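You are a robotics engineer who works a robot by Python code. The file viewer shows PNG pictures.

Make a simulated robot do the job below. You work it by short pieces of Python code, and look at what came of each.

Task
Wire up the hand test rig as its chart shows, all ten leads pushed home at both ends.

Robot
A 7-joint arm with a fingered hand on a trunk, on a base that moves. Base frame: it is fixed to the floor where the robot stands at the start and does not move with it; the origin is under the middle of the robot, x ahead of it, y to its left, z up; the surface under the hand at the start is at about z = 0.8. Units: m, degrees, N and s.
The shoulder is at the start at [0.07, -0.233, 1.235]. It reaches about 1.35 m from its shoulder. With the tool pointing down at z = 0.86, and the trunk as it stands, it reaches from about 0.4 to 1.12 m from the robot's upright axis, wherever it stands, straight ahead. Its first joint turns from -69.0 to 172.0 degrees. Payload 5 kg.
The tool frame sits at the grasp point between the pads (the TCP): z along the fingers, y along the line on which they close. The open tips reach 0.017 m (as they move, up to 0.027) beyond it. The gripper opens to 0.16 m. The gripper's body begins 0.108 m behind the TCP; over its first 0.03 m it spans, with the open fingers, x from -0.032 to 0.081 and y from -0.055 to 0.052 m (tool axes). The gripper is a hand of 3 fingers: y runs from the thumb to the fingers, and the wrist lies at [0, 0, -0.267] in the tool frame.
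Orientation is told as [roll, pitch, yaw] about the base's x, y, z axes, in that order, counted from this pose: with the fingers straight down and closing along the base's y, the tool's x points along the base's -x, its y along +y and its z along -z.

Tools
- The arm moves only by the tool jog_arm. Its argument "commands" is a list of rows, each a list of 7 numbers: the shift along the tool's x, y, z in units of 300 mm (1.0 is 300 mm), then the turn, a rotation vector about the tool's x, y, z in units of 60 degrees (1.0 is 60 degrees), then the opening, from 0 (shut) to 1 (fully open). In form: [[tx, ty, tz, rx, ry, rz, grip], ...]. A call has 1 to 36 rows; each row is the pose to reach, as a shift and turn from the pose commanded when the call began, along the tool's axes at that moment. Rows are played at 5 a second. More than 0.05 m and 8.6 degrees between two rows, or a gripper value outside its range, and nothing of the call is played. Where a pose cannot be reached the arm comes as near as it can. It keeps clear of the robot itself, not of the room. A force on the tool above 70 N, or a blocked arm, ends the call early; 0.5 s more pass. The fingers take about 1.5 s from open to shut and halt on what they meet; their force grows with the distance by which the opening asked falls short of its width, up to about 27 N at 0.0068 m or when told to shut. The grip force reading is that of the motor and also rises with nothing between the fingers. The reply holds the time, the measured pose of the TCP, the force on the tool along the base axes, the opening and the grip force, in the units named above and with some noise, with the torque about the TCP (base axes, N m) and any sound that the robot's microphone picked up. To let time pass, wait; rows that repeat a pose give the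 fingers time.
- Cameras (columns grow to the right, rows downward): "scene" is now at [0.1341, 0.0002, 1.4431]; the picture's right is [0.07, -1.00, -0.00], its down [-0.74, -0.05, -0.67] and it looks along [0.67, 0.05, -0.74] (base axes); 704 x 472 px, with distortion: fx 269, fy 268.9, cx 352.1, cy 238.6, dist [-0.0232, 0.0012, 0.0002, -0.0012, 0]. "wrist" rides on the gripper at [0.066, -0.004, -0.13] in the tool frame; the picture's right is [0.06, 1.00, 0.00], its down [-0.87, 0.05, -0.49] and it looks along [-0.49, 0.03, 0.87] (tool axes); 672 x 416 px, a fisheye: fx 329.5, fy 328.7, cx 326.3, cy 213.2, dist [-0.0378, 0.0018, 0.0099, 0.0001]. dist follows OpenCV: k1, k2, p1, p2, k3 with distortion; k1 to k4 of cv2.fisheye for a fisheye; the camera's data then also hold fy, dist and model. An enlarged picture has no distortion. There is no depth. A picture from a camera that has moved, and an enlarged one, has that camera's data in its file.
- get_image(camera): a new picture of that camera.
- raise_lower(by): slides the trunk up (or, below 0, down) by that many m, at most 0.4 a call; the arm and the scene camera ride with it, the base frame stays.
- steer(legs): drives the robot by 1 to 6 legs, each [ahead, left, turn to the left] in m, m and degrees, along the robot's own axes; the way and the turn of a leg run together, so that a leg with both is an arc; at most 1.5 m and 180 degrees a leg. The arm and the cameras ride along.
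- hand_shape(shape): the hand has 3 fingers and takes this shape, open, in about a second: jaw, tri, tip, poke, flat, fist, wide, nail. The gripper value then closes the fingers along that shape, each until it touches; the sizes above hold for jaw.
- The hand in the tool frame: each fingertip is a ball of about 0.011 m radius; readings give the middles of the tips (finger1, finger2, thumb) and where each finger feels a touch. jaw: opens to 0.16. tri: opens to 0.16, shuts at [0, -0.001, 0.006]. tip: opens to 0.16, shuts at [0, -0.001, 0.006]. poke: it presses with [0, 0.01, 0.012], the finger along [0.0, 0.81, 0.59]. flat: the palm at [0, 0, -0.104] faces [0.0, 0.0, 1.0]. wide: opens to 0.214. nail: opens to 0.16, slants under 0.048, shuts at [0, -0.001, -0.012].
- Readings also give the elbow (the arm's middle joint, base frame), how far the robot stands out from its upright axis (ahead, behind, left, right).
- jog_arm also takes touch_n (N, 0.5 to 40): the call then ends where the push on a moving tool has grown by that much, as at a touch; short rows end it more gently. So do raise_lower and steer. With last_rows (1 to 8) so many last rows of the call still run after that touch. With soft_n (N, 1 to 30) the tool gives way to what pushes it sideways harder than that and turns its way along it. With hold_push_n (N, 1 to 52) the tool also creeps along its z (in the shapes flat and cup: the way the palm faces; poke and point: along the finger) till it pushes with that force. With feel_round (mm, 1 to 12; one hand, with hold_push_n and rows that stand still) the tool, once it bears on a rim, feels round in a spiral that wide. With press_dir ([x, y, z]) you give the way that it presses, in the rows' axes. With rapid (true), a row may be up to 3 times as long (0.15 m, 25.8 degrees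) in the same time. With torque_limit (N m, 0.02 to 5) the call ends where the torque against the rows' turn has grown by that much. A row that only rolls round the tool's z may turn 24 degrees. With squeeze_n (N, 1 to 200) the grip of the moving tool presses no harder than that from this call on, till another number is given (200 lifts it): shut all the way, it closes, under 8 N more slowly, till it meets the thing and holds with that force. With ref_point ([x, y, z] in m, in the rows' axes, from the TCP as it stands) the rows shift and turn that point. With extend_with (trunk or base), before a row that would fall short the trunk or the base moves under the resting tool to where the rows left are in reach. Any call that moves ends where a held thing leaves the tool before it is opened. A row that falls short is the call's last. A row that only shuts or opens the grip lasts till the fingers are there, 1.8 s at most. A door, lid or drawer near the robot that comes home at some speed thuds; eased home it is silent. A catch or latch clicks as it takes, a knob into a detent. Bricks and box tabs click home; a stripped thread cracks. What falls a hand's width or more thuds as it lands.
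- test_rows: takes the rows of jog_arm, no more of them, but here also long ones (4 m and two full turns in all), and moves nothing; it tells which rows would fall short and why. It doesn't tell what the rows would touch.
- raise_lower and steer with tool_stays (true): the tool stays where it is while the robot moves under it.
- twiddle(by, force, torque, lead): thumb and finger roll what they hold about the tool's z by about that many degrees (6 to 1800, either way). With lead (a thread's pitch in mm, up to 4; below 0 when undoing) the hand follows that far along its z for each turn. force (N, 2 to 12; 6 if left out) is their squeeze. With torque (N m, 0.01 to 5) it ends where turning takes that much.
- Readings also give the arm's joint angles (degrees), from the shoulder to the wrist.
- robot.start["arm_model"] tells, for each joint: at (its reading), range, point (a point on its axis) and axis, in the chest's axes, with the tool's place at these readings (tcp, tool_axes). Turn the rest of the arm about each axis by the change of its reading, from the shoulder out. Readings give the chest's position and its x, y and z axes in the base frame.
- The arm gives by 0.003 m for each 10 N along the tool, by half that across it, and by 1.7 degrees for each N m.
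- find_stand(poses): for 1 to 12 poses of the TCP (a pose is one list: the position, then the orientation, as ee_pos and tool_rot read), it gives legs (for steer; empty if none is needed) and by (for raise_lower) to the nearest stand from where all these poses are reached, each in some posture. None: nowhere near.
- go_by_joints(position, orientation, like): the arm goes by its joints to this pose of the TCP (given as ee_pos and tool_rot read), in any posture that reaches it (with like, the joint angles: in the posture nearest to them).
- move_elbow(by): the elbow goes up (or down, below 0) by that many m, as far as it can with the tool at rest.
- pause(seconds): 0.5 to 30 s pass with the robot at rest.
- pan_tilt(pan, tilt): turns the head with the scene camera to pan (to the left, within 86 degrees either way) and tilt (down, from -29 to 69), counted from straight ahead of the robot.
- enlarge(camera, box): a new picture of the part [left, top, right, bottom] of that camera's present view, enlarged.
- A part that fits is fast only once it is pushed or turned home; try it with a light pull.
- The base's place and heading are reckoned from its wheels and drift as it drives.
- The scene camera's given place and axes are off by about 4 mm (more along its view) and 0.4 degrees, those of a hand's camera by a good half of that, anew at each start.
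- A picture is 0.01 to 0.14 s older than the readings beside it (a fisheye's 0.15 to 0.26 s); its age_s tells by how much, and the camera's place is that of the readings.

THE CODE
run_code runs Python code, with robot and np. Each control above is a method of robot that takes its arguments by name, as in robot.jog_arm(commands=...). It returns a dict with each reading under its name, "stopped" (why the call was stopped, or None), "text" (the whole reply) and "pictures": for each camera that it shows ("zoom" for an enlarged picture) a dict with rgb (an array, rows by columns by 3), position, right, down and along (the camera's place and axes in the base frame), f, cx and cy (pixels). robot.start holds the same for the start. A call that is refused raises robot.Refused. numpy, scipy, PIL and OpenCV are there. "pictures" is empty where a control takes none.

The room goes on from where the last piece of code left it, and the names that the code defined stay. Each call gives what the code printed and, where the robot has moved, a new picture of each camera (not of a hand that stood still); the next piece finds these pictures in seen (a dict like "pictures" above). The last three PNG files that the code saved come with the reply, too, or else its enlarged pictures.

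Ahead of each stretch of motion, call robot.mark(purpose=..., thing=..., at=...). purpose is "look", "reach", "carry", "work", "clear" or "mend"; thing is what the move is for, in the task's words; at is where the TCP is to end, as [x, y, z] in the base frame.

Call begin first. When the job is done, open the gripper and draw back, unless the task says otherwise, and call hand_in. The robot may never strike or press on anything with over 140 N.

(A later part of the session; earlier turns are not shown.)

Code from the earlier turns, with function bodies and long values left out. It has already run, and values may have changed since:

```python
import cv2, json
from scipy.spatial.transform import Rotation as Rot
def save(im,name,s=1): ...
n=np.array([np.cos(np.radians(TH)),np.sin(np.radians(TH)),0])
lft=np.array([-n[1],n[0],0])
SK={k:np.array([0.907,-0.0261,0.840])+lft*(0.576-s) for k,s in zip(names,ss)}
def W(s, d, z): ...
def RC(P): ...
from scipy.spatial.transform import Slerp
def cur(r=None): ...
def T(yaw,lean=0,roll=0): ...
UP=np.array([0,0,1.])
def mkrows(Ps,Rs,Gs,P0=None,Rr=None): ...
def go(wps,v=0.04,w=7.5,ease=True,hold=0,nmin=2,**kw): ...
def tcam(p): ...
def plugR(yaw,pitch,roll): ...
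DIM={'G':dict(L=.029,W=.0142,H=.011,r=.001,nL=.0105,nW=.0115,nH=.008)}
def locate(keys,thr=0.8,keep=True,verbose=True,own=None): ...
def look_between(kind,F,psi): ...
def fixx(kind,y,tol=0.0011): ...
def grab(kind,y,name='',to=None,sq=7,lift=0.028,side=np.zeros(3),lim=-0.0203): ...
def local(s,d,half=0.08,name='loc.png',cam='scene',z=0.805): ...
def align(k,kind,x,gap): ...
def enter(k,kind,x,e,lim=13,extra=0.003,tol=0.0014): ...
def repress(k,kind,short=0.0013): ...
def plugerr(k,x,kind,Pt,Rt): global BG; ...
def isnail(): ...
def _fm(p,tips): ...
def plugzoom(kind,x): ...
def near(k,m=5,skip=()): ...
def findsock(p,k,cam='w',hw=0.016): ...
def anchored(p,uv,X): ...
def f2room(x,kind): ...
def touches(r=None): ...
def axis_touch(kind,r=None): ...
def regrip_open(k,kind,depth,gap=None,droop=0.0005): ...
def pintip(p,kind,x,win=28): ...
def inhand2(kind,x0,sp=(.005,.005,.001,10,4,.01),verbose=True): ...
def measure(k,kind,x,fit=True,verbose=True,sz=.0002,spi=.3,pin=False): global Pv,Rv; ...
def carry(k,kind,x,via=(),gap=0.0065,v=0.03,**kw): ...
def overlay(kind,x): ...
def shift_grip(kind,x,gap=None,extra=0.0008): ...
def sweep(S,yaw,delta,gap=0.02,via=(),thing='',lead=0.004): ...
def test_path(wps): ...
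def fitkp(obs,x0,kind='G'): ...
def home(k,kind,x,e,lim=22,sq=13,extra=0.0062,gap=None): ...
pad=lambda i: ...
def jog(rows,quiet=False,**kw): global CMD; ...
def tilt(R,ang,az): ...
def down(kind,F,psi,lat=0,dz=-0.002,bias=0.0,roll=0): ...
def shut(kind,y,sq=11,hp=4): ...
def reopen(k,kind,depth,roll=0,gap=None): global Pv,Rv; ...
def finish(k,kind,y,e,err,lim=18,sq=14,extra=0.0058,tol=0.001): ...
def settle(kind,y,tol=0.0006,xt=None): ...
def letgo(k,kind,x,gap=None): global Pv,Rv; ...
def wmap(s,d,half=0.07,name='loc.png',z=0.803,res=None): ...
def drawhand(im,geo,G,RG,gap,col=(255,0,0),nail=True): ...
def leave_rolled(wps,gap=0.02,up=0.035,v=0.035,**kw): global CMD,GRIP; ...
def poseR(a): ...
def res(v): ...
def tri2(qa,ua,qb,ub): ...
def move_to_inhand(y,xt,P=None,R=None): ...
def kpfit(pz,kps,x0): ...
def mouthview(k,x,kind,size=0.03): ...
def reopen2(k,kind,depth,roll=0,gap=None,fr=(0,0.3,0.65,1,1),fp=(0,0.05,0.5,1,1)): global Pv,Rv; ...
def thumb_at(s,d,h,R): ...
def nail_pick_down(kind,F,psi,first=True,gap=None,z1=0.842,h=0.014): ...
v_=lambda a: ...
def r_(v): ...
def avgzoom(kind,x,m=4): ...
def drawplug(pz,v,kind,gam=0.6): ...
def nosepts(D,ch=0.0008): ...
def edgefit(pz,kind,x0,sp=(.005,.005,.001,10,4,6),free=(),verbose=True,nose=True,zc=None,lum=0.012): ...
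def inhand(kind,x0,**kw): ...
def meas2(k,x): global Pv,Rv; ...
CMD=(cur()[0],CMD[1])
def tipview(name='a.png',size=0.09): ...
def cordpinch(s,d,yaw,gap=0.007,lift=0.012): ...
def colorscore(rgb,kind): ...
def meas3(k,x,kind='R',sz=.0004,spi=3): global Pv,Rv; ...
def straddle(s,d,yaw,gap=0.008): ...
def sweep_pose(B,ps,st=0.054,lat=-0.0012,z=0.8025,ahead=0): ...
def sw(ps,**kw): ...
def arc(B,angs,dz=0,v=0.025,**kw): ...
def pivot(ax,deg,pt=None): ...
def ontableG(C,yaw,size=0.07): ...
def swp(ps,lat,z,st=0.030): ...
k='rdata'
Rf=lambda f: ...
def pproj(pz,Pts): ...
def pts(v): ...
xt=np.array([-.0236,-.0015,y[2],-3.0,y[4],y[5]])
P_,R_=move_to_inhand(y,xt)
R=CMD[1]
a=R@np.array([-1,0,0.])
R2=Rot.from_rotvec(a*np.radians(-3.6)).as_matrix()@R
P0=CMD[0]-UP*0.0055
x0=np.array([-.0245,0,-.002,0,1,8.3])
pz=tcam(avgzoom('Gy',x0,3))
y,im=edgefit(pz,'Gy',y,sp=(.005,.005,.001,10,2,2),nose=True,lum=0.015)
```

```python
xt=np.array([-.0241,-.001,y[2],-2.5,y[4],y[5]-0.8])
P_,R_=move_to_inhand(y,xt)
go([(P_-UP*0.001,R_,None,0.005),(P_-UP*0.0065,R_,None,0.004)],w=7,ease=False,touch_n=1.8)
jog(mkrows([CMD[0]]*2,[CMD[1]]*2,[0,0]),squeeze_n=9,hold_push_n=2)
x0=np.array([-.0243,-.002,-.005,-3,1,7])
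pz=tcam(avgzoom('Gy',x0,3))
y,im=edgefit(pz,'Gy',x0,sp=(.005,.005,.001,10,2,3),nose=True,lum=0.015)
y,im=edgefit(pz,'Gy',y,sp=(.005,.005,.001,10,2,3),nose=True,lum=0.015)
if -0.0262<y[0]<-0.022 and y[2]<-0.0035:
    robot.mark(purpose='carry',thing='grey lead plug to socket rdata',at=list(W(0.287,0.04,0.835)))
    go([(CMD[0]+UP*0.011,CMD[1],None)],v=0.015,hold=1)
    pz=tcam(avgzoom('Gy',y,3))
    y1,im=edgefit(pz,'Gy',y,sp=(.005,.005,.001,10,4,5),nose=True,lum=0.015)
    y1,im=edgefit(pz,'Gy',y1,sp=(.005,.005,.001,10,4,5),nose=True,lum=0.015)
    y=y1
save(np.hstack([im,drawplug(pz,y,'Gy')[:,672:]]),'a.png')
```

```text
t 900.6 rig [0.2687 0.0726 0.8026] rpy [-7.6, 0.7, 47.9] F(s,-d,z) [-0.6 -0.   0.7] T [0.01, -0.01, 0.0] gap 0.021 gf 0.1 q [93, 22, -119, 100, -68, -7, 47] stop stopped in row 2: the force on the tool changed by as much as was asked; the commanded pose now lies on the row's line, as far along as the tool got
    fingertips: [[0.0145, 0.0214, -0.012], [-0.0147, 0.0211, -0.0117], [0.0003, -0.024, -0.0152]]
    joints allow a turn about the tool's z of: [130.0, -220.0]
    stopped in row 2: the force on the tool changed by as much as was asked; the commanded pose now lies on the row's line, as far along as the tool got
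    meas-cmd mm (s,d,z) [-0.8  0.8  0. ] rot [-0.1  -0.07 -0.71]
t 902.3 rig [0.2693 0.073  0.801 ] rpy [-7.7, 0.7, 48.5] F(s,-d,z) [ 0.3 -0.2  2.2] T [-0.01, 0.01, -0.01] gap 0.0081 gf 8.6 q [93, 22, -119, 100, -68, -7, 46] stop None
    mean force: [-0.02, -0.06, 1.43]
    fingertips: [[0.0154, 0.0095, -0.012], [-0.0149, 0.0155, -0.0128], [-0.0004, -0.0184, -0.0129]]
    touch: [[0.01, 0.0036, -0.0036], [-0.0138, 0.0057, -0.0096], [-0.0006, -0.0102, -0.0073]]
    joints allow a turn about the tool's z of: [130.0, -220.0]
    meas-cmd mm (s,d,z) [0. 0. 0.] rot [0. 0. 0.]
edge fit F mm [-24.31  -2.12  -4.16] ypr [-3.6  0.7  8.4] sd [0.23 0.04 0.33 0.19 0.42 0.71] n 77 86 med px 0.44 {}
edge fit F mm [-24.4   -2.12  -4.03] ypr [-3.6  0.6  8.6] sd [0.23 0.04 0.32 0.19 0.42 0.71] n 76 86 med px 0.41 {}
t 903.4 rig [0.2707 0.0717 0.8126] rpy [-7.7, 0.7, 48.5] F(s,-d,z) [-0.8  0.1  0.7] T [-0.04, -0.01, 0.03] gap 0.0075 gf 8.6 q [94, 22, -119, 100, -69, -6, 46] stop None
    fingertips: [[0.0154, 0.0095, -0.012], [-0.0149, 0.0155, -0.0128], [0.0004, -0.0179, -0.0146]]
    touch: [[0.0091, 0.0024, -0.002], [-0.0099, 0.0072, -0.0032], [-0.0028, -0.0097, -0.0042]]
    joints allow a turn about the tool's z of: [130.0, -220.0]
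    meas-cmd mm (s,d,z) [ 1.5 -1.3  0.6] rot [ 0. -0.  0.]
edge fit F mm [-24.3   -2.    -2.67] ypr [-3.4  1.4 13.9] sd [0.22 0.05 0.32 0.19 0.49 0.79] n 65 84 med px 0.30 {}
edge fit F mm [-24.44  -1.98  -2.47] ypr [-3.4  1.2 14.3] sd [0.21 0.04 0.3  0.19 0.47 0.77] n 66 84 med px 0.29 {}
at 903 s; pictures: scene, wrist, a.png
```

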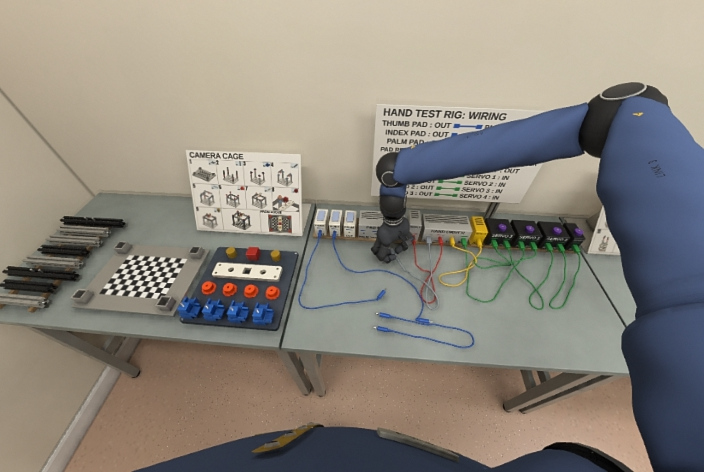

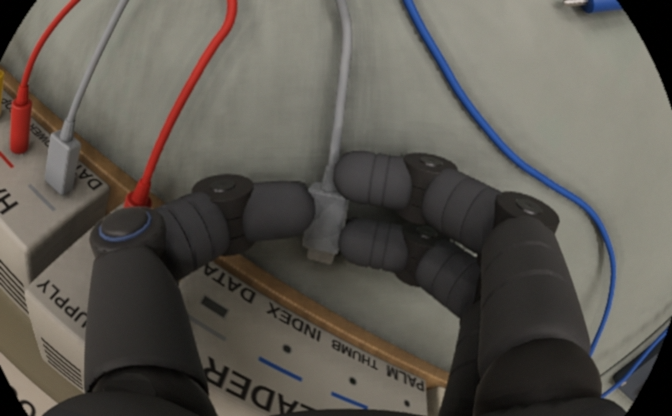

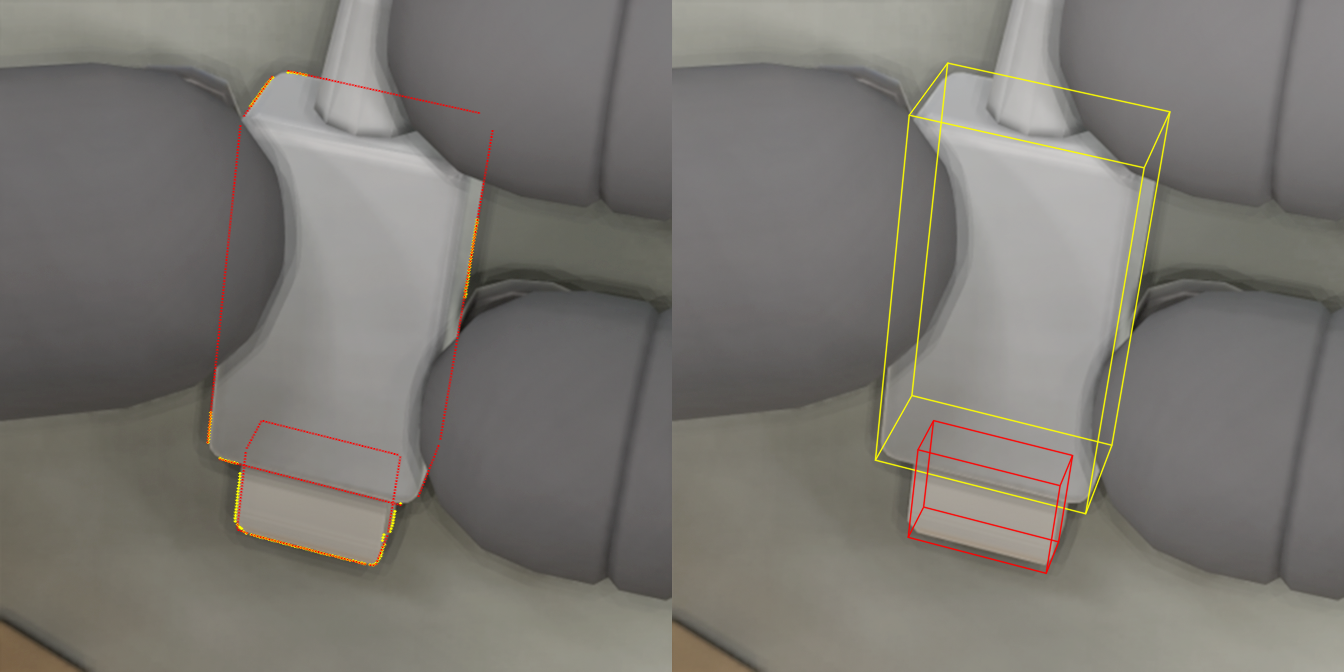

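```python
robot.mark(purpose='mend',thing='grey plug, seated deeper in the pinch',at=list(CMD[0]-UP*0.012))
go([(CMD[0]-UP*0.007,CMD[1],None,0.02),(CMD[0]-UP*0.015,CMD[1],None,0.005)],ease=False,touch_n=4.5,squeeze_n=5)
jog(mkrows([CMD[0]]*4,[CMD[1]]*4,[0]*4),squeeze_n=9,hold_push_n=6)
x0=np.array([-.0243,-.0015,-.0055,-3,1,7])
pz=tcam(avgzoom('Gy',x0,3))
y,im=edgefit(pz,'Gy',x0,sp=(.005,.005,.001,10,2,3),nose=True,lum=0.015)
y,im=edgefit(pz,'Gy',y,sp=(.005,.005,.001,10,2,3),nose=True,lum=0.015)
save(np.hstack([im,drawplug(pz,y,'Gy')[:,672:]]),'a.png')
```

```text
t 904.6 rig [0.2697 0.0729 0.8036] rpy [-7.7, 0.7, 48.5] F(s,-d,z) [-0.7  0.   2.5] T [-0.02, -0.04, -0.02] gap 0.0068 gf 5.5 q [93, 22, -119, 100, -69, -7, 46] stop stopped in row 2: the force on the tool changed by as much as was asked; the commanded pose now lies on the row's line, as far along as the tool got
    fingertips: [[0.0154, 0.0095, -0.012], [-0.0154, 0.0149, -0.0116], [-0.0001, -0.0184, -0.0132]]
    touch: [[0.0089, 0.0028, -0.0019], [-0.0119, 0.0069, -0.0049], [-0.0034, -0.0098, -0.0036]]
    joints allow a turn about the tool's z of: [130.0, -220.0]
    stopped in row 2: the force on the tool changed by as much as was asked; the commanded pose now lies on the row's line, as far along as the tool got
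    meas-cmd mm (s,d,z) [ 0.4 -0.1  0. ] rot [ 0. -0.  0.]
t 905.5 rig [0.2697 0.0729 0.8033] rpy [-7.8, 0.6, 48.5] F(s,-d,z) [ 0.4 -0.   6.1] T [-0.03, -0.08, -0.03] gap 0.0068 gf 8.6 q [93, 22, -119, 100, -69, -7, 46] stop None
    mean force: [0.28, -0.57, 4.75]
    fingertips: [[0.0154, 0.0095, -0.012], [-0.0154, 0.0149, -0.0116], [-0.0005, -0.0174, -0.0144]]
    touch: [[0.0089, 0.0029, -0.0021], [-0.0112, 0.0071, -0.0042], [-0.0043, -0.0096, -0.0037]]
    joints allow a turn about the tool's z of: [130.0, -220.0]
    meas-cmd mm (s,d,z) [0. 0. 0.] rot [0. 0. 0.]
edge fit F mm [-24.07  -1.74  -3.12] ypr [-2.2  1.1 10.5] sd [0.26 0.05 0.38 0.19 0.54 0.84] n 60 85 med px 0.55 {}
edge fit F mm [-24.46  -1.71  -2.54] ypr [-2.2  0.5 11.4] sd [0.24 0.05 0.34 0.19 0.51 0.8 ] n 59 85 med px 0.44 {}
at 906 s; pictures: scene, wrist, a.png
```

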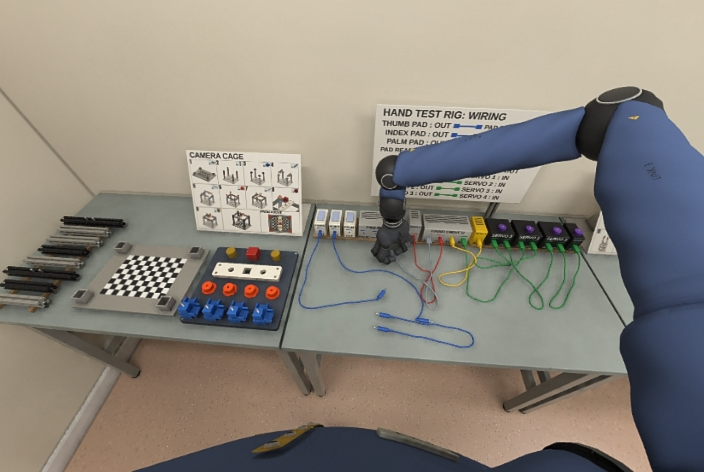

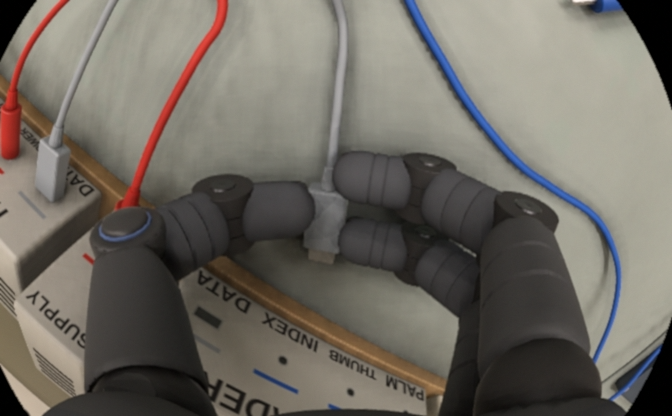

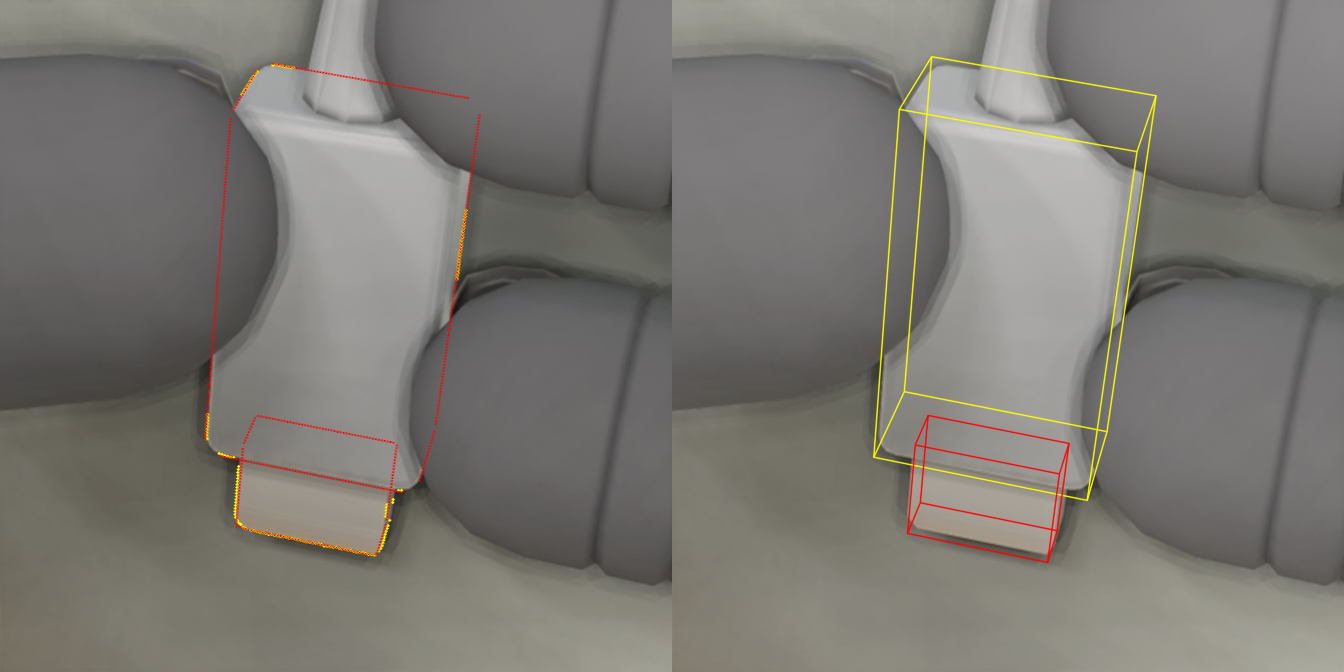

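```python
R=CMD[1];a=R@np.array([-1,0,0.])
R2=Rot.from_rotvec(a*np.radians(0.8)).as_matrix()@R
P0=CMD[0]+UP*0.0005-R@np.array([0,0.0005,0])
jog(mkrows([P0,P0],[R2,R2],[0.0175/.16]*2),quiet=True)
jog(mkrows([CMD[0]]*3,[CMD[1]]*3,[0.0175/.16]*3),hold_push_n=4.5)
x0=np.array([-.0243,-.0015,-.0055,-2,1,7])
pz=tcam(avgzoom('Gy',x0,3))
y,im=edgefit(pz,'Gy',x0,sp=(.005,.005,.001,10,2,3),nose=True,lum=0.015)
y,im=edgefit(pz,'Gy',y,sp=(.005,.005,.001,10,2,3),nose=True,lum=0.015)
save(np.hstack([im,drawplug(pz,y,'Gy')[:,672:]]),'a.png')
```

```text
t 908.4 rig [0.2703 0.072  0.8012] rpy [-6.8, 0.8, 48.5] F(s,-d,z) [-0.6  0.9  3.3] T [0.04, 0.03, 0.0] gap 0.0177 gf 0.0 q [93, 22, -118, 99, -68, -6, 45] stop None
    mean force: [-0.37, 0.11, 2.11]
    fingertips: [[0.0149, 0.0182, -0.0121], [-0.0149, 0.0186, -0.0121], [0.0003, -0.0212, -0.0135]]
    touch: [[0.0152, 0.0205, -0.0008], [-0.0148, 0.0201, -0.0029], -]
    joints allow a turn about the tool's z of: [130.0, -220.0]
    meas-cmd mm (s,d,z) [0. 0. 0.] rot [0. 0. 0.]
edge fit F mm [-24.1   -2.85  -4.82] ypr [-4.   0.9  7.6] sd [0.18 0.03 0.27 0.09 0.39 0.43] n 208 86 med px 0.24 {}
edge fit F mm [-24.16  -2.85  -4.73] ypr [-4.   0.8  7.7] sd [0.18 0.03 0.26 0.1  0.38 0.43] n 208 86 med px 0.25 {}
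at 908 s; pictures: scene, wrist, a.png
```

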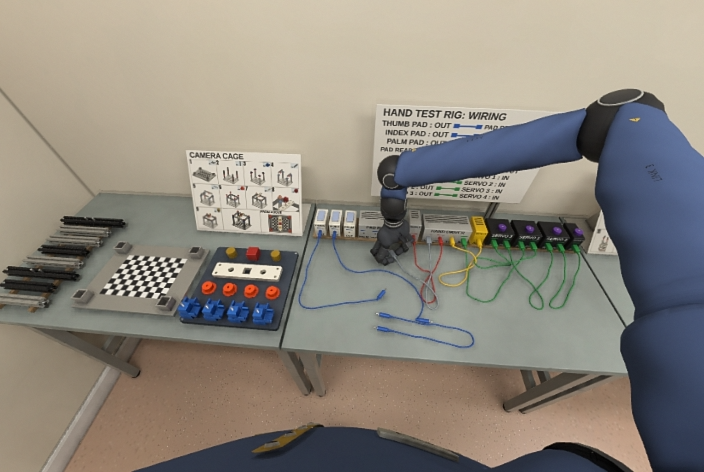

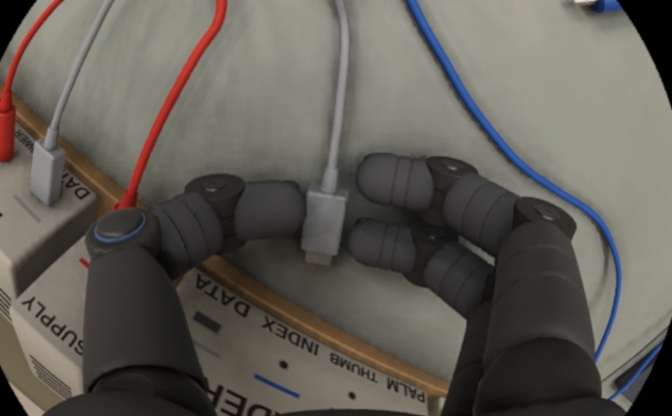

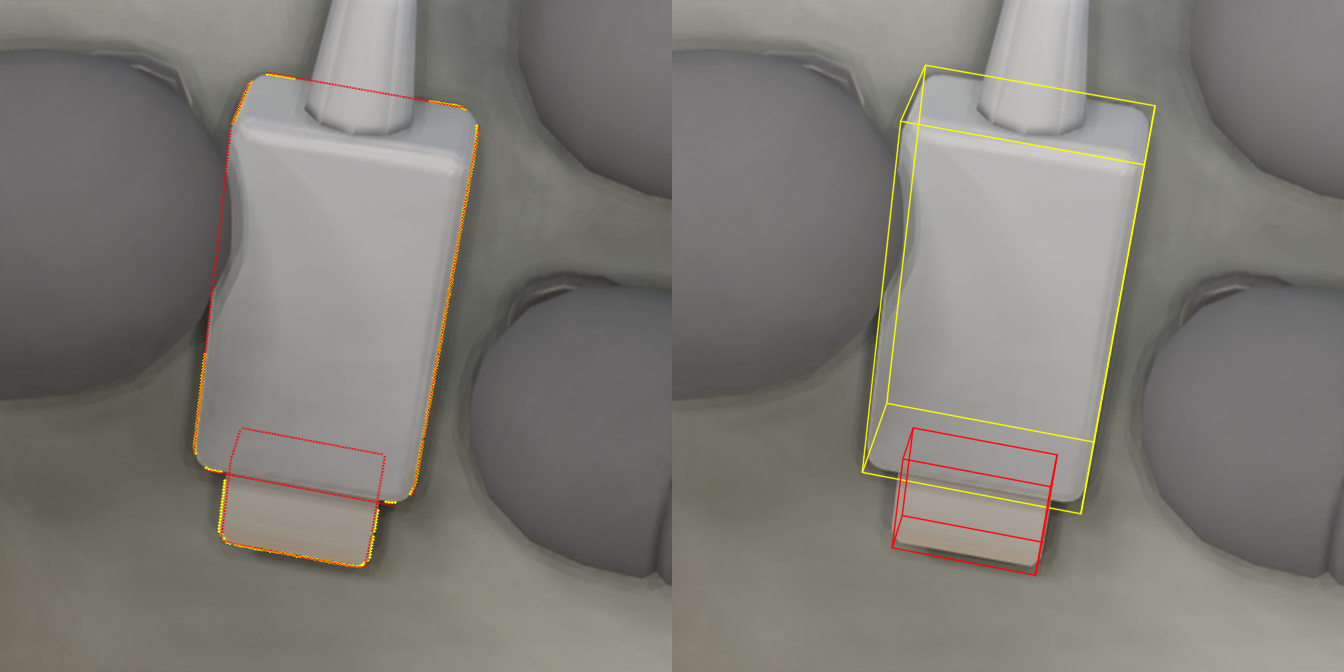

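```python
jog(mkrows([CMD[0]]*3,[CMD[1]]*3,[0,0,0]),squeeze_n=9,hold_push_n=5)
x0=np.array([-.0243,-.002,-.0055,-3,1,7])
pz=tcam(avgzoom('Gy',x0,3))
y,im=edgefit(pz,'Gy',x0,sp=(.005,.005,.001,10,2,3),nose=True,lum=0.015)
y,im=edgefit(pz,'Gy',y,sp=(.005,.005,.001,10,2,3),nose=True,lum=0.015)
if -0.0262<y[0]<-0.022 and y[2]<-0.0042:
    robot.mark(purpose='carry',thing='grey lead plug to socket rdata',at=list(W(0.287,0.04,0.835)))
    go([(CMD[0]+UP*0.011,CMD[1],None)],v=0.015,hold=1)
    pz=tcam(avgzoom('Gy',y,3))
    y1,im=edgefit(pz,'Gy',y,sp=(.005,.005,.001,10,4,5),nose=True,lum=0.015)
    y1,im=edgefit(pz,'Gy',y1,sp=(.005,.005,.001,10,4,5),nose=True,lum=0.015)
    y=y1
save(np.hstack([im,drawplug(pz,y,'Gy')[:,672:]]),'a.png')
```

```text
t 909.9 rig [0.2708 0.0719 0.7993] rpy [-6.7, 0.6, 48.6] F(s,-d,z) [ 0.  -0.6  4.4] T [0.09, 0.02, 0.07] gap 0.0096 gf 6.8 q [93, 23, -118, 99, -68, -6, 45] stop None
    mean force: [-0.64, 0.11, 4.05]
    fingertips: [[0.0154, 0.0119, -0.0118], [-0.0148, 0.0159, -0.0124], [0.0001, -0.0164, -0.0126]]
    touch: [[0.0144, 0.0036, -0.0069], [-0.0142, 0.012, -0.0061], [-0.0015, -0.0093, -0.0091]]
    joints allow a turn about the tool's z of: [130.0, -220.0]
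    meas-cmd mm (s,d,z) [0. 0. 0.] rot [0. 0. 0.]
edge fit F mm [-24.31  -1.31  -5.42] ypr [-4.8  0.8  6.2] sd [0.31 0.06 0.45 0.25 0.52 0.69] n 69 87 med px 0.27 {}
edge fit F mm [-24.05  -1.27  -5.82] ypr [-4.6  1.2  6.3] sd [0.31 0.06 0.44 0.24 0.51 0.72] n 67 87 med px 0.29 {}
t 910.8 rig [0.2684 0.0723 0.8094] rpy [-6.9, 0.7, 48.5] F(s,-d,z) [ 0.2 -0.7 -0.3] T [-0.04, 0.0, 0.01] gap 0.0075 gf 9.2 q [94, 23, -118, 100, -69, -6, 46] stop None
    fingertips: [[0.0151, 0.0113, -0.0112], [-0.0147, 0.0157, -0.012], [0.0001, -0.0164, -0.0126]]
    touch: [[0.0082, 0.0042, -0.0018], [-0.01, 0.0092, -0.0033], [-0.0041, -0.0095, -0.0042]]
    joints allow a turn about the tool's z of: [130.0, -220.0]
    meas-cmd mm (s,d,z) [-2.3  0.4 -0.9] rot [-0.21 -0.08 -0.1 ]
edge fit F mm [-24.21  -1.31  -3.68] ypr [-4.9  0.6 11.5] sd [0.25 0.04 0.37 0.17 0.5  0.75] n 61 86 med px 0.40 {}
edge fit F mm [-24.53  -1.29  -3.2 ] ypr [-4.9  0.1 12.2] sd [0.23 0.04 0.33 0.17 0.46 0.69] n 62 86 med px 0.31 {}
at 911 s; pictures: scene, wrist, a.png
```

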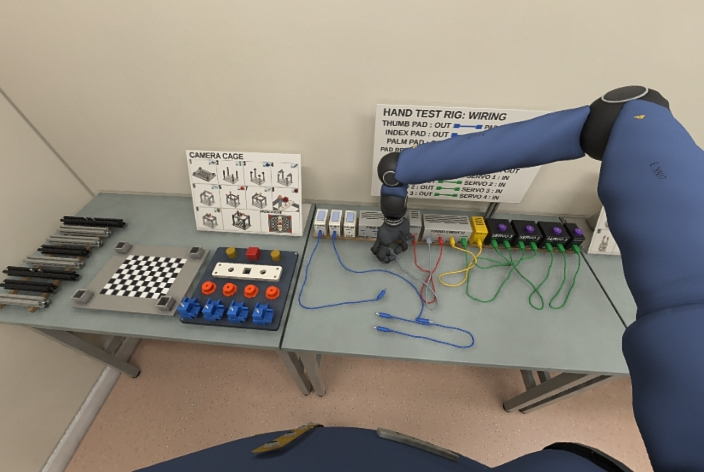

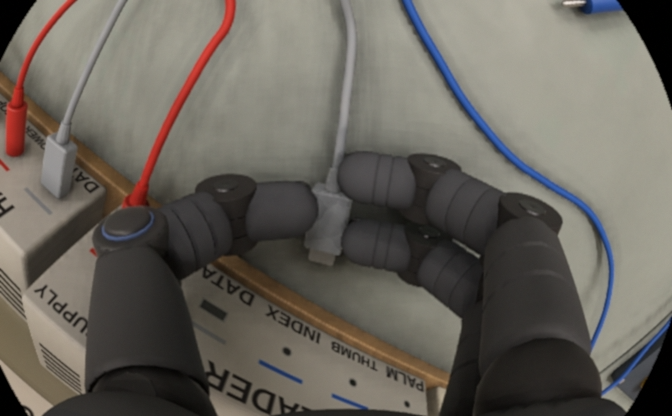

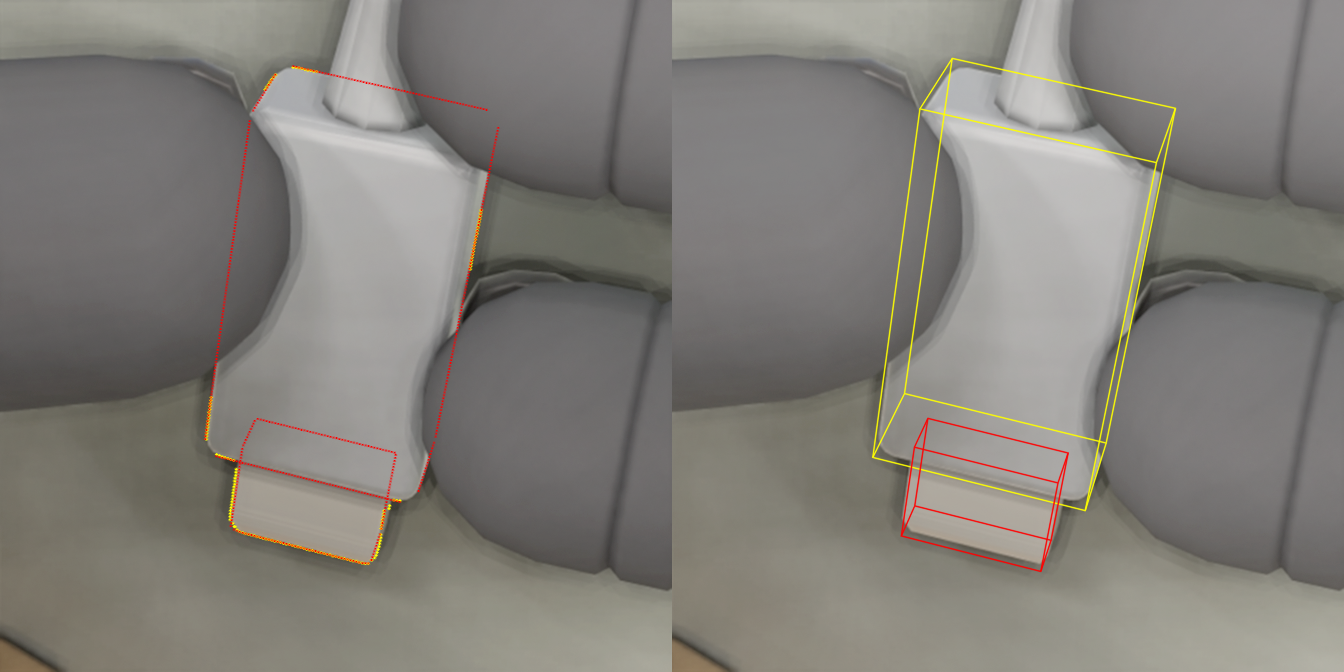

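```python
def RR(rpy): return Rot.from_euler('xyz',rpy,degrees=True).as_matrix()@T(0)
def nosetip(P,R,x): return P+R@(x[:3]+plugR(*x[3:6])[:,0]*DIM['Gy']['nL'])
for rig,rpy,xx,off in [((0.2867,0.0358,0.8355),[-9.8,-1.7,23.1],[-.02317,-.00187,-.00219,-4.3,5.4,10.4],(0.4,0,-3.0)),
                       ((0.2851,0.0362,0.8383),[-9.8,-1.8,23.1],[-.02418,-.00169,-.0012,-4.6,2.5,10.3],(-1.4,0.6,-0.6)),
                       ((0.2859,0.0341,0.8384),[-9.8,-1.8,23.1],[-.02281,-.00124,-.00046,-3.5,1.2,7.6],(-0.5,0,-1.0)),
                       ((0.2871,0.0304,0.8399),[-9.8,-1.8,23.1],[-.0187,-.001,-.0003,-3.8,2.5,-0.5],(-0.8,0,-0.3))]:
    t=nosetip(W(*rig),RR(rpy),np.array(xx));print((RC(t)*1000).round(1),(RC(t)*1000-off).round(1))
print(RC(SK[k]))
```

```text
[285.7   4.  838.2] [285.3   4.  841.2]
[284.    3.4 840.5] [285.4   2.8 841.1]
[284.4   2.6 840. ] [284.9   2.6 841. ]
[285.9   3.  840.9] [286.7   3.  841.2]
[0.2875 0.     0.8389]
at 911 s; pictures: none, as the robot has not moved
```

```python
x=y.copy();M0=W(0.2853,0.003,0.8411)
def toolM(x,gap,M=None):
    M=M0 if M is None else M
    Rt=np.array([n,lft,UP]).T@plugR(*x[3:6]).T
    return M-n*(gap+DIM['Gy']['nL'])-Rt@x[:3],Rt
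Pt,Rt=toolM(x,0.005);Pt=Pt+UP*0.002
go([(W(0.277,0.062,0.829),Slerp([0,1],Rot.from_matrix([CMD[1],Rt]))(0.65).as_matrix(),None,0.035),(Pt-n*0.006,Rt,None,0.025),(Pt,Rt,None,0.01)],w=8,hold=1)
NOSE=True
def look(x,sp=(.003,.003,.0008,4,3,4),fit=True):
    pz=tcam(avgzoom('Gy',x,4))
    if fit:
        x,im=edgefit(pz,'Gy',x,sp=sp,nose=NOSE,lum=0.015)
    else: im=drawplug(pz,x,'Gy')[:,672:]
    Pc,Rc=cur();t=nosetip(Pc,Rc,x);ypr=Rot.from_matrix(np.array([n,lft,UP])@Rc@plugR(*x[3:6])).as_euler('ZYX',degrees=True)
    print('nose - mouth (s,d,z) mm',((RC(t)-RC(M0))*1000).round(2),'ypr',ypr.round(1))
    save(np.hstack([im,mouthview(k,x,'Gy',0.03)[:,:672]]),'a.png')
    return x,t-M0,ypr
Pv,Rv=cur()
x,e,ypr=look(x)
```

```text
t 912.4 rig [0.2883 0.0405 0.8401] rpy [-12.3, 1.0, 22.0] F(s,-d,z) [ 0.3 -0.2 -0.5] T [0.01, -0.03, 0.0] gap 0.0066 gf 8.4 q [98, 18, -123, 94, -71, 2, 70] stop None
    fingertips: [[0.0155, 0.0105, -0.012], [-0.0149, 0.0159, -0.0112], [0.0001, -0.0164, -0.0126]]
    touch: [[0.0092, 0.0046, -0.0021], [-0.0099, 0.0084, -0.0032], [-0.0037, -0.0089, -0.0024]]
    joints allow a turn about the tool's z of: [100.0, -250.0]
    meas-cmd mm (s,d,z) [ 1.5 -0.8 -0. ] rot [-0.17 -0.03 -0.13]
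edge fit F mm [-25.16  -1.18  -2.06] ypr [-3.6 -2.2 14.3] sd [0.23 0.04 0.33 0.17 0.58 0.79] n 56 64 med px 0.34 {}
nose - mouth (s,d,z) mm [1.4  3.62 1.12] ypr [ 1.6 -2.   2. ]
at 912 s; pictures: scene, wrist, a.png
```

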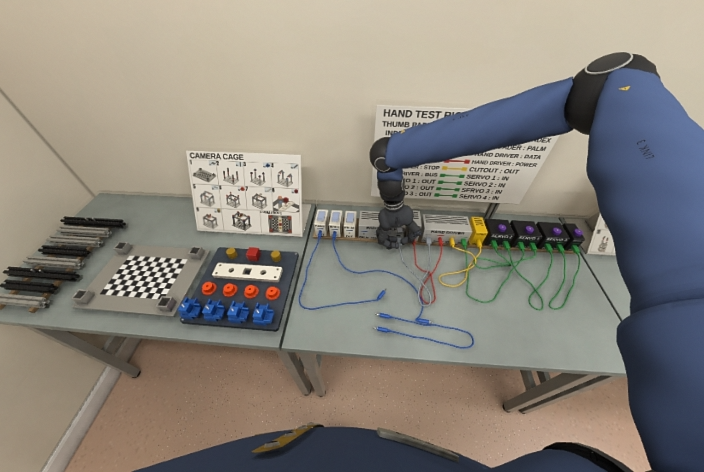

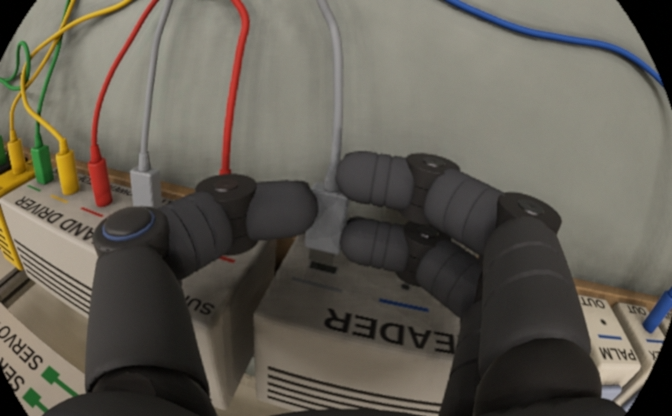

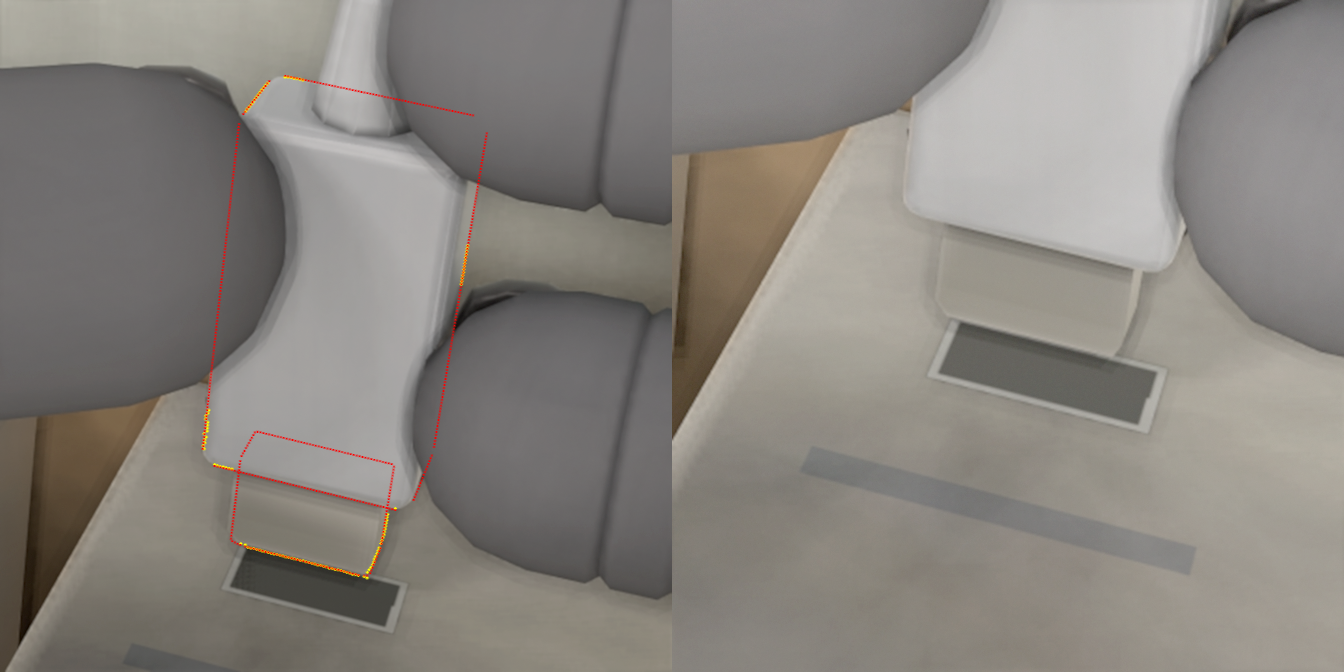

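```python
pz=tcam(avgzoom('Gy',x,5))
g=pz['f32'].mean(2) if 'f32' in pz else pz['rgb'].mean(2)
def onface(uv,dface=0.003):
    Pc,Rc=cur();r=np.array(pz['along'])+np.array(pz['right'])*(uv[0]-pz['cx'])/pz['f']+np.array(pz['down'])*(uv[1]-pz['cy'])/pz['f']
    c=Pc+Rc@np.array(pz['position']);r=Rc@r;t=(W(0,dface,0.84)-c)@n/(r@n);return RC(c+r*t)*1000
crop=pz['rgb'][480:660,190:440]
big=cv2.resize(crop,None,fx=5,fy=5,interpolation=cv2.INTER_CUBIC).astype(float);big=np.clip((big-big.min())/(big.max()-big.min())*255,0,255).astype(np.uint8)
save(big,'a.png');print(x)
```

```text
[-0.0252 -0.0012 -0.0021 -3.6218 -2.2313 14.3213]
at 912 s; pictures: a.png
```

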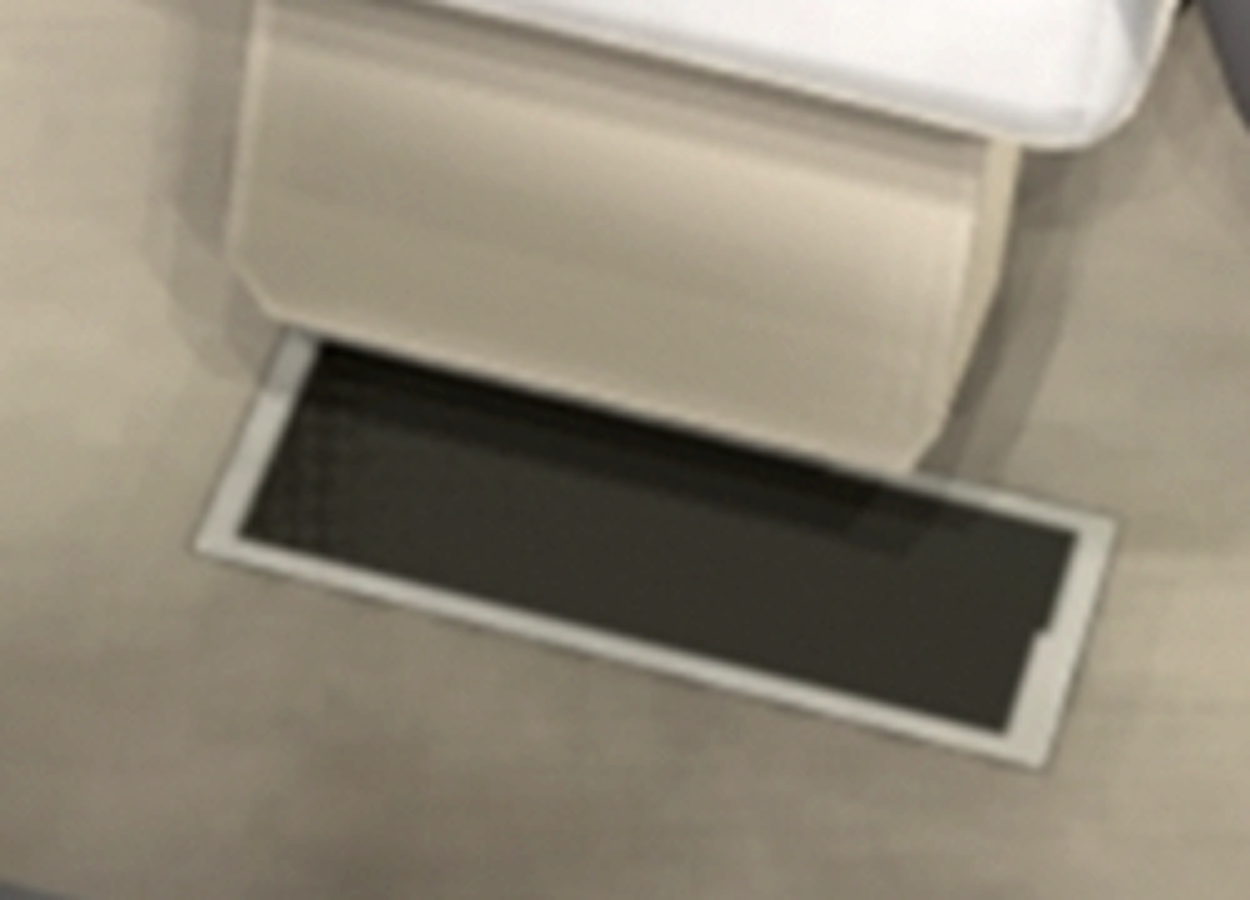

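```python
cv=lambda p:(190+(p[0]+0.5)/5-0.5,480+(p[1]+0.5)/5-0.5)
for nm,ps in [('outer',[(193,548),(1046,769),(1119,520),(287,328)]),('inner',[(237,537),(1008,735),(1076,534),(321,345)])]:
    q=np.array([onface(cv(p)) for p in ps]);print(nm,q.round(2).tolist(),'centre',q.mean(0).round(2))
# nose tip top edge corners on the plane of its own gap
Pc,Rc=cur();t=nosetip(Pc,Rc,x);print('nose',(RC(t)*1000).round(2))
for dd in [6.0,6.6,7.2]:
    q=np.array([onface(cv(p),dd/1000) for p in [(272,315),(908,470)]]);print(dd,q.round(2).tolist(),np.linalg.norm(q[0]-q[1]).round(2))
    q=np.array([onface(cv(p),dd/1000+0.0008) for p in [(226,255),(947,428)]]);print('  shoulder',q.round(2).tolist(),np.linalg.norm(q[0]-q[1]).round(2))
```

```text
outer [[292.54, 3.0, 845.0], [278.22, 3.0, 845.04], [278.25, 3.0, 838.34], [292.58, 3.0, 838.85]] centre [285.4    3.   841.81]
inner [[291.94, 3.0, 844.46], [278.96, 3.0, 844.45], [278.87, 3.0, 838.98], [291.93, 3.0, 839.06]] centre [285.43   3.   841.74]
nose [286.7    6.62 842.22]
6.0 [[292.25, 6.0, 842.43], [281.55, 6.0, 842.26]] 10.71
  shoulder [[293.19, 6.8, 842.22], [281.07, 6.8, 841.98]] 12.12
6.6 [[292.12, 6.6, 843.2], [281.48, 6.6, 843.03]] 10.64
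  shoulder [[293.05, 7.4, 843.0], [281.01, 7.4, 842.75]] 12.04
7.2 [[291.99, 7.2, 843.96], [281.41, 7.2, 843.8]] 10.58
  shoulder [[292.91, 8.0, 843.77], [280.95, 8.0, 843.52]] 11.97
at 912 s; pictures: none, as the robot has not moved
```

```python
M0=W(0.28543,0.003,0.8424)
go([(CMD[0]+lft*0.0016+n*0.0024,CMD[1],None)],v=0.012,ease=False,nmin=1,hold=1)
x,e,ypr=look(x)
```

```text
t 912.9 rig [0.2853 0.0391 0.8384] rpy [-12.4, 1.1, 22.1] F(s,-d,z) [ 1.3  1.1 -0.2] T [-0.01, 0.03, 0.0] gap 0.0066 gf 9.0 q [98, 18, -123, 94, -71, 2, 70] stop None
    fingertips: [[0.0155, 0.0105, -0.012], [-0.0149, 0.0159, -0.0112], [0.0001, -0.0164, -0.0126]]
    touch: [[0.0086, 0.0038, -0.0022], [-0.011, 0.0081, -0.0033], [-0.0039, -0.0089, -0.0032]]
    joints allow a turn about the tool's z of: [100.0, -250.0]
    meas-cmd mm (s,d,z) [ 0.1  0.3 -1.7] rot [-0.3   0.02 -0.03]
edge fit F mm [-25.14  -1.17  -2.03] ypr [-3.6 -1.8 14.5] sd [0.21 0.04 0.3  0.16 0.52 0.73] n 57 68 med px 0.25 {}
nose - mouth (s,d,z) mm [-1.82  2.28 -2.02] ypr [ 1.7 -1.5  2.1]
at 913 s; pictures: scene, wrist, a.png
```

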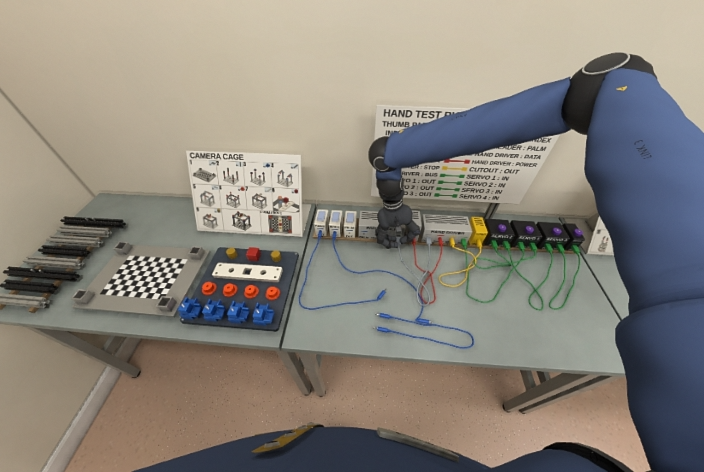

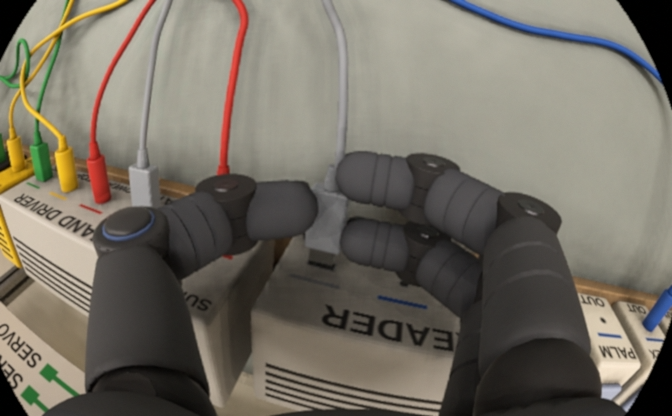

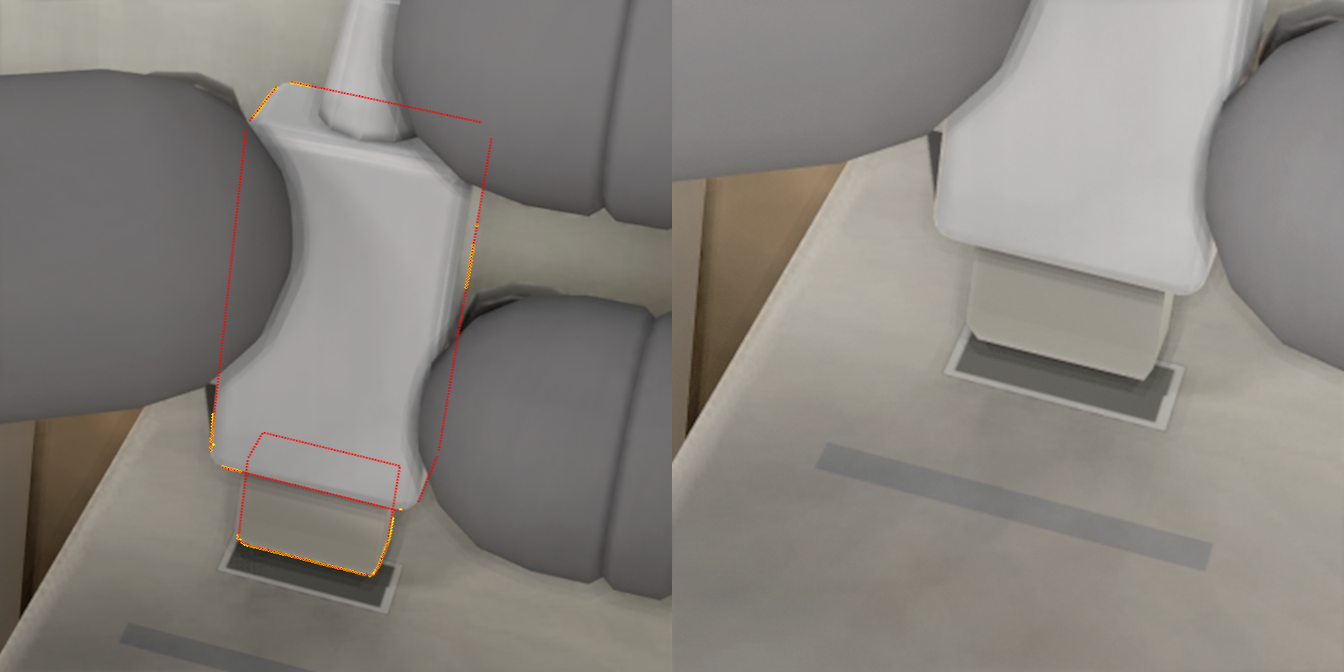

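```python
pz_old=pz
pz=tcam(avgzoom('Gy',x,5))
crop=pz['rgb'][480:660,190:440]
big=cv2.resize(crop,None,fx=5,fy=5,interpolation=cv2.INTER_CUBIC).astype(float);big=np.clip((big-big.min())/(big.max()-big.min())*255,0,255).astype(np.uint8)
save(big,'a.png')
Pv,Rv=locate([k]+near(k,4,skip=[k]),own=k);print(RC(Pv),RC(cur()[0]),RC(CMD[0]))
```

```text
seen bar:rdata bar:power palm bar:stop | shift [3.7 0.1 0.1] res 0.6
[0.2889 0.0375 0.8393] [0.2853 0.0391 0.8384] [0.2852 0.0388 0.8401]
at 913 s; pictures: a.png
```

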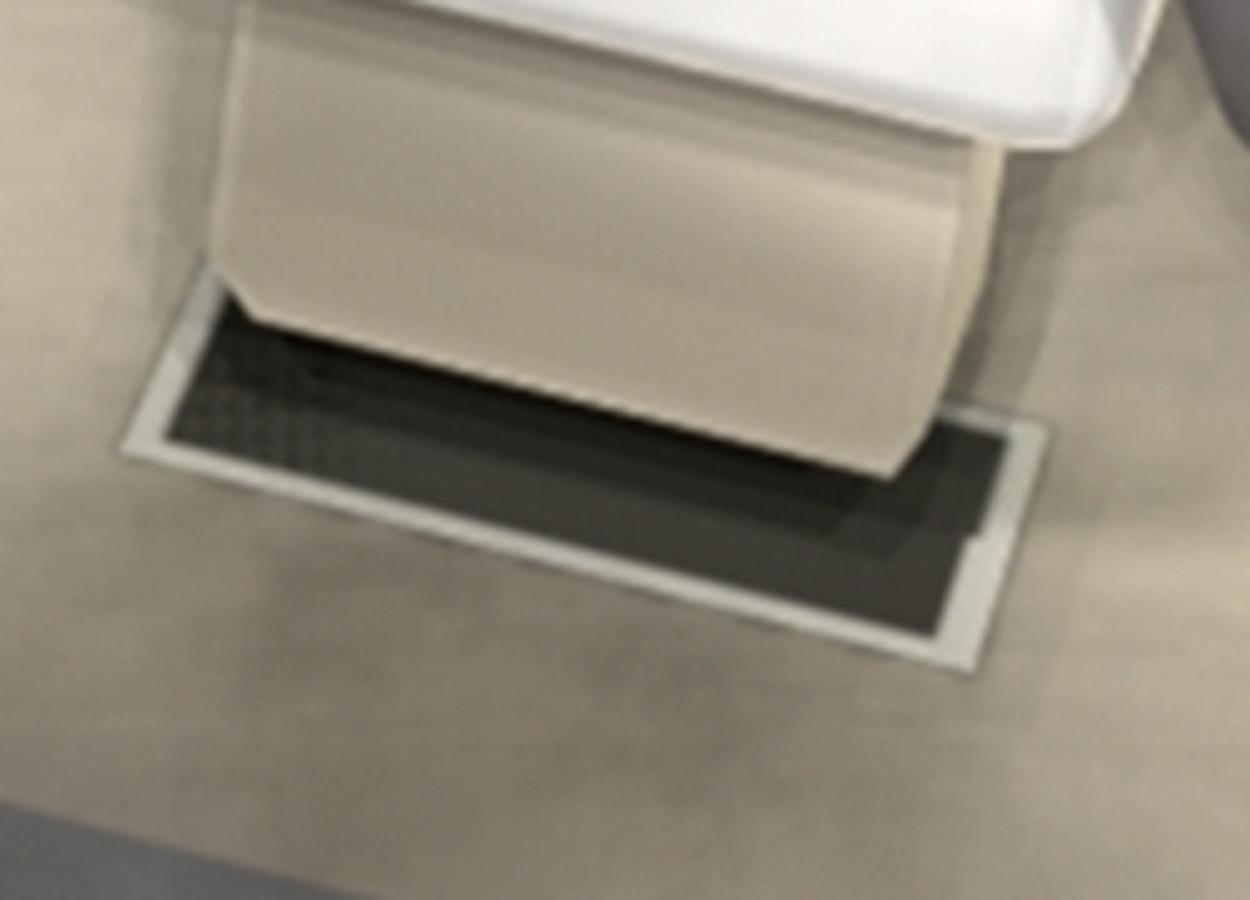

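```python
for df in [0.003,0.004]:
  q=np.array([onface(cv(p),df) for p in [(164,439),(937,639),(1008,437)]]);print(q.round(2).tolist(),'centre',((q[0]+q[2])/2).round(2),'w',np.linalg.norm(q[0]-q[1]).round(2))
  for gp in [0.8,1.5,2.2]:
    t=np.array([onface(cv(p),df+gp/1000) for p in [(254,319),(892,479)]]);print('   gap',gp,'nose centre - socket centre',(t.mean(0)-[0,0,1.55]-(q[0]+q[2])/2).round(2))
```

```text
[[290.08, 3.0, 842.27], [277.1, 3.0, 842.27], [277.01, 3.0, 836.7]] centre [283.55   3.   839.49] w 12.98
   gap 0.8 nose centre - socket centre [ 0.39  0.8  -1.41]
   gap 1.5 nose centre - socket centre [ 0.28  1.5  -0.51]
   gap 2.2 nose centre - socket centre [0.16 2.2  0.38]
[[289.86, 4.0, 843.51], [277.0, 4.0, 843.51], [276.92, 4.0, 838.0]] centre [283.39   4.   840.75] w 12.85
   gap 0.8 nose centre - socket centre [ 0.39  0.8  -1.4 ]
   gap 1.5 nose centre - socket centre [ 0.27  1.5  -0.51]
   gap 2.2 nose centre - socket centre [0.16 2.2  0.39]
at 913 s; pictures: none, as the robot has not moved
```

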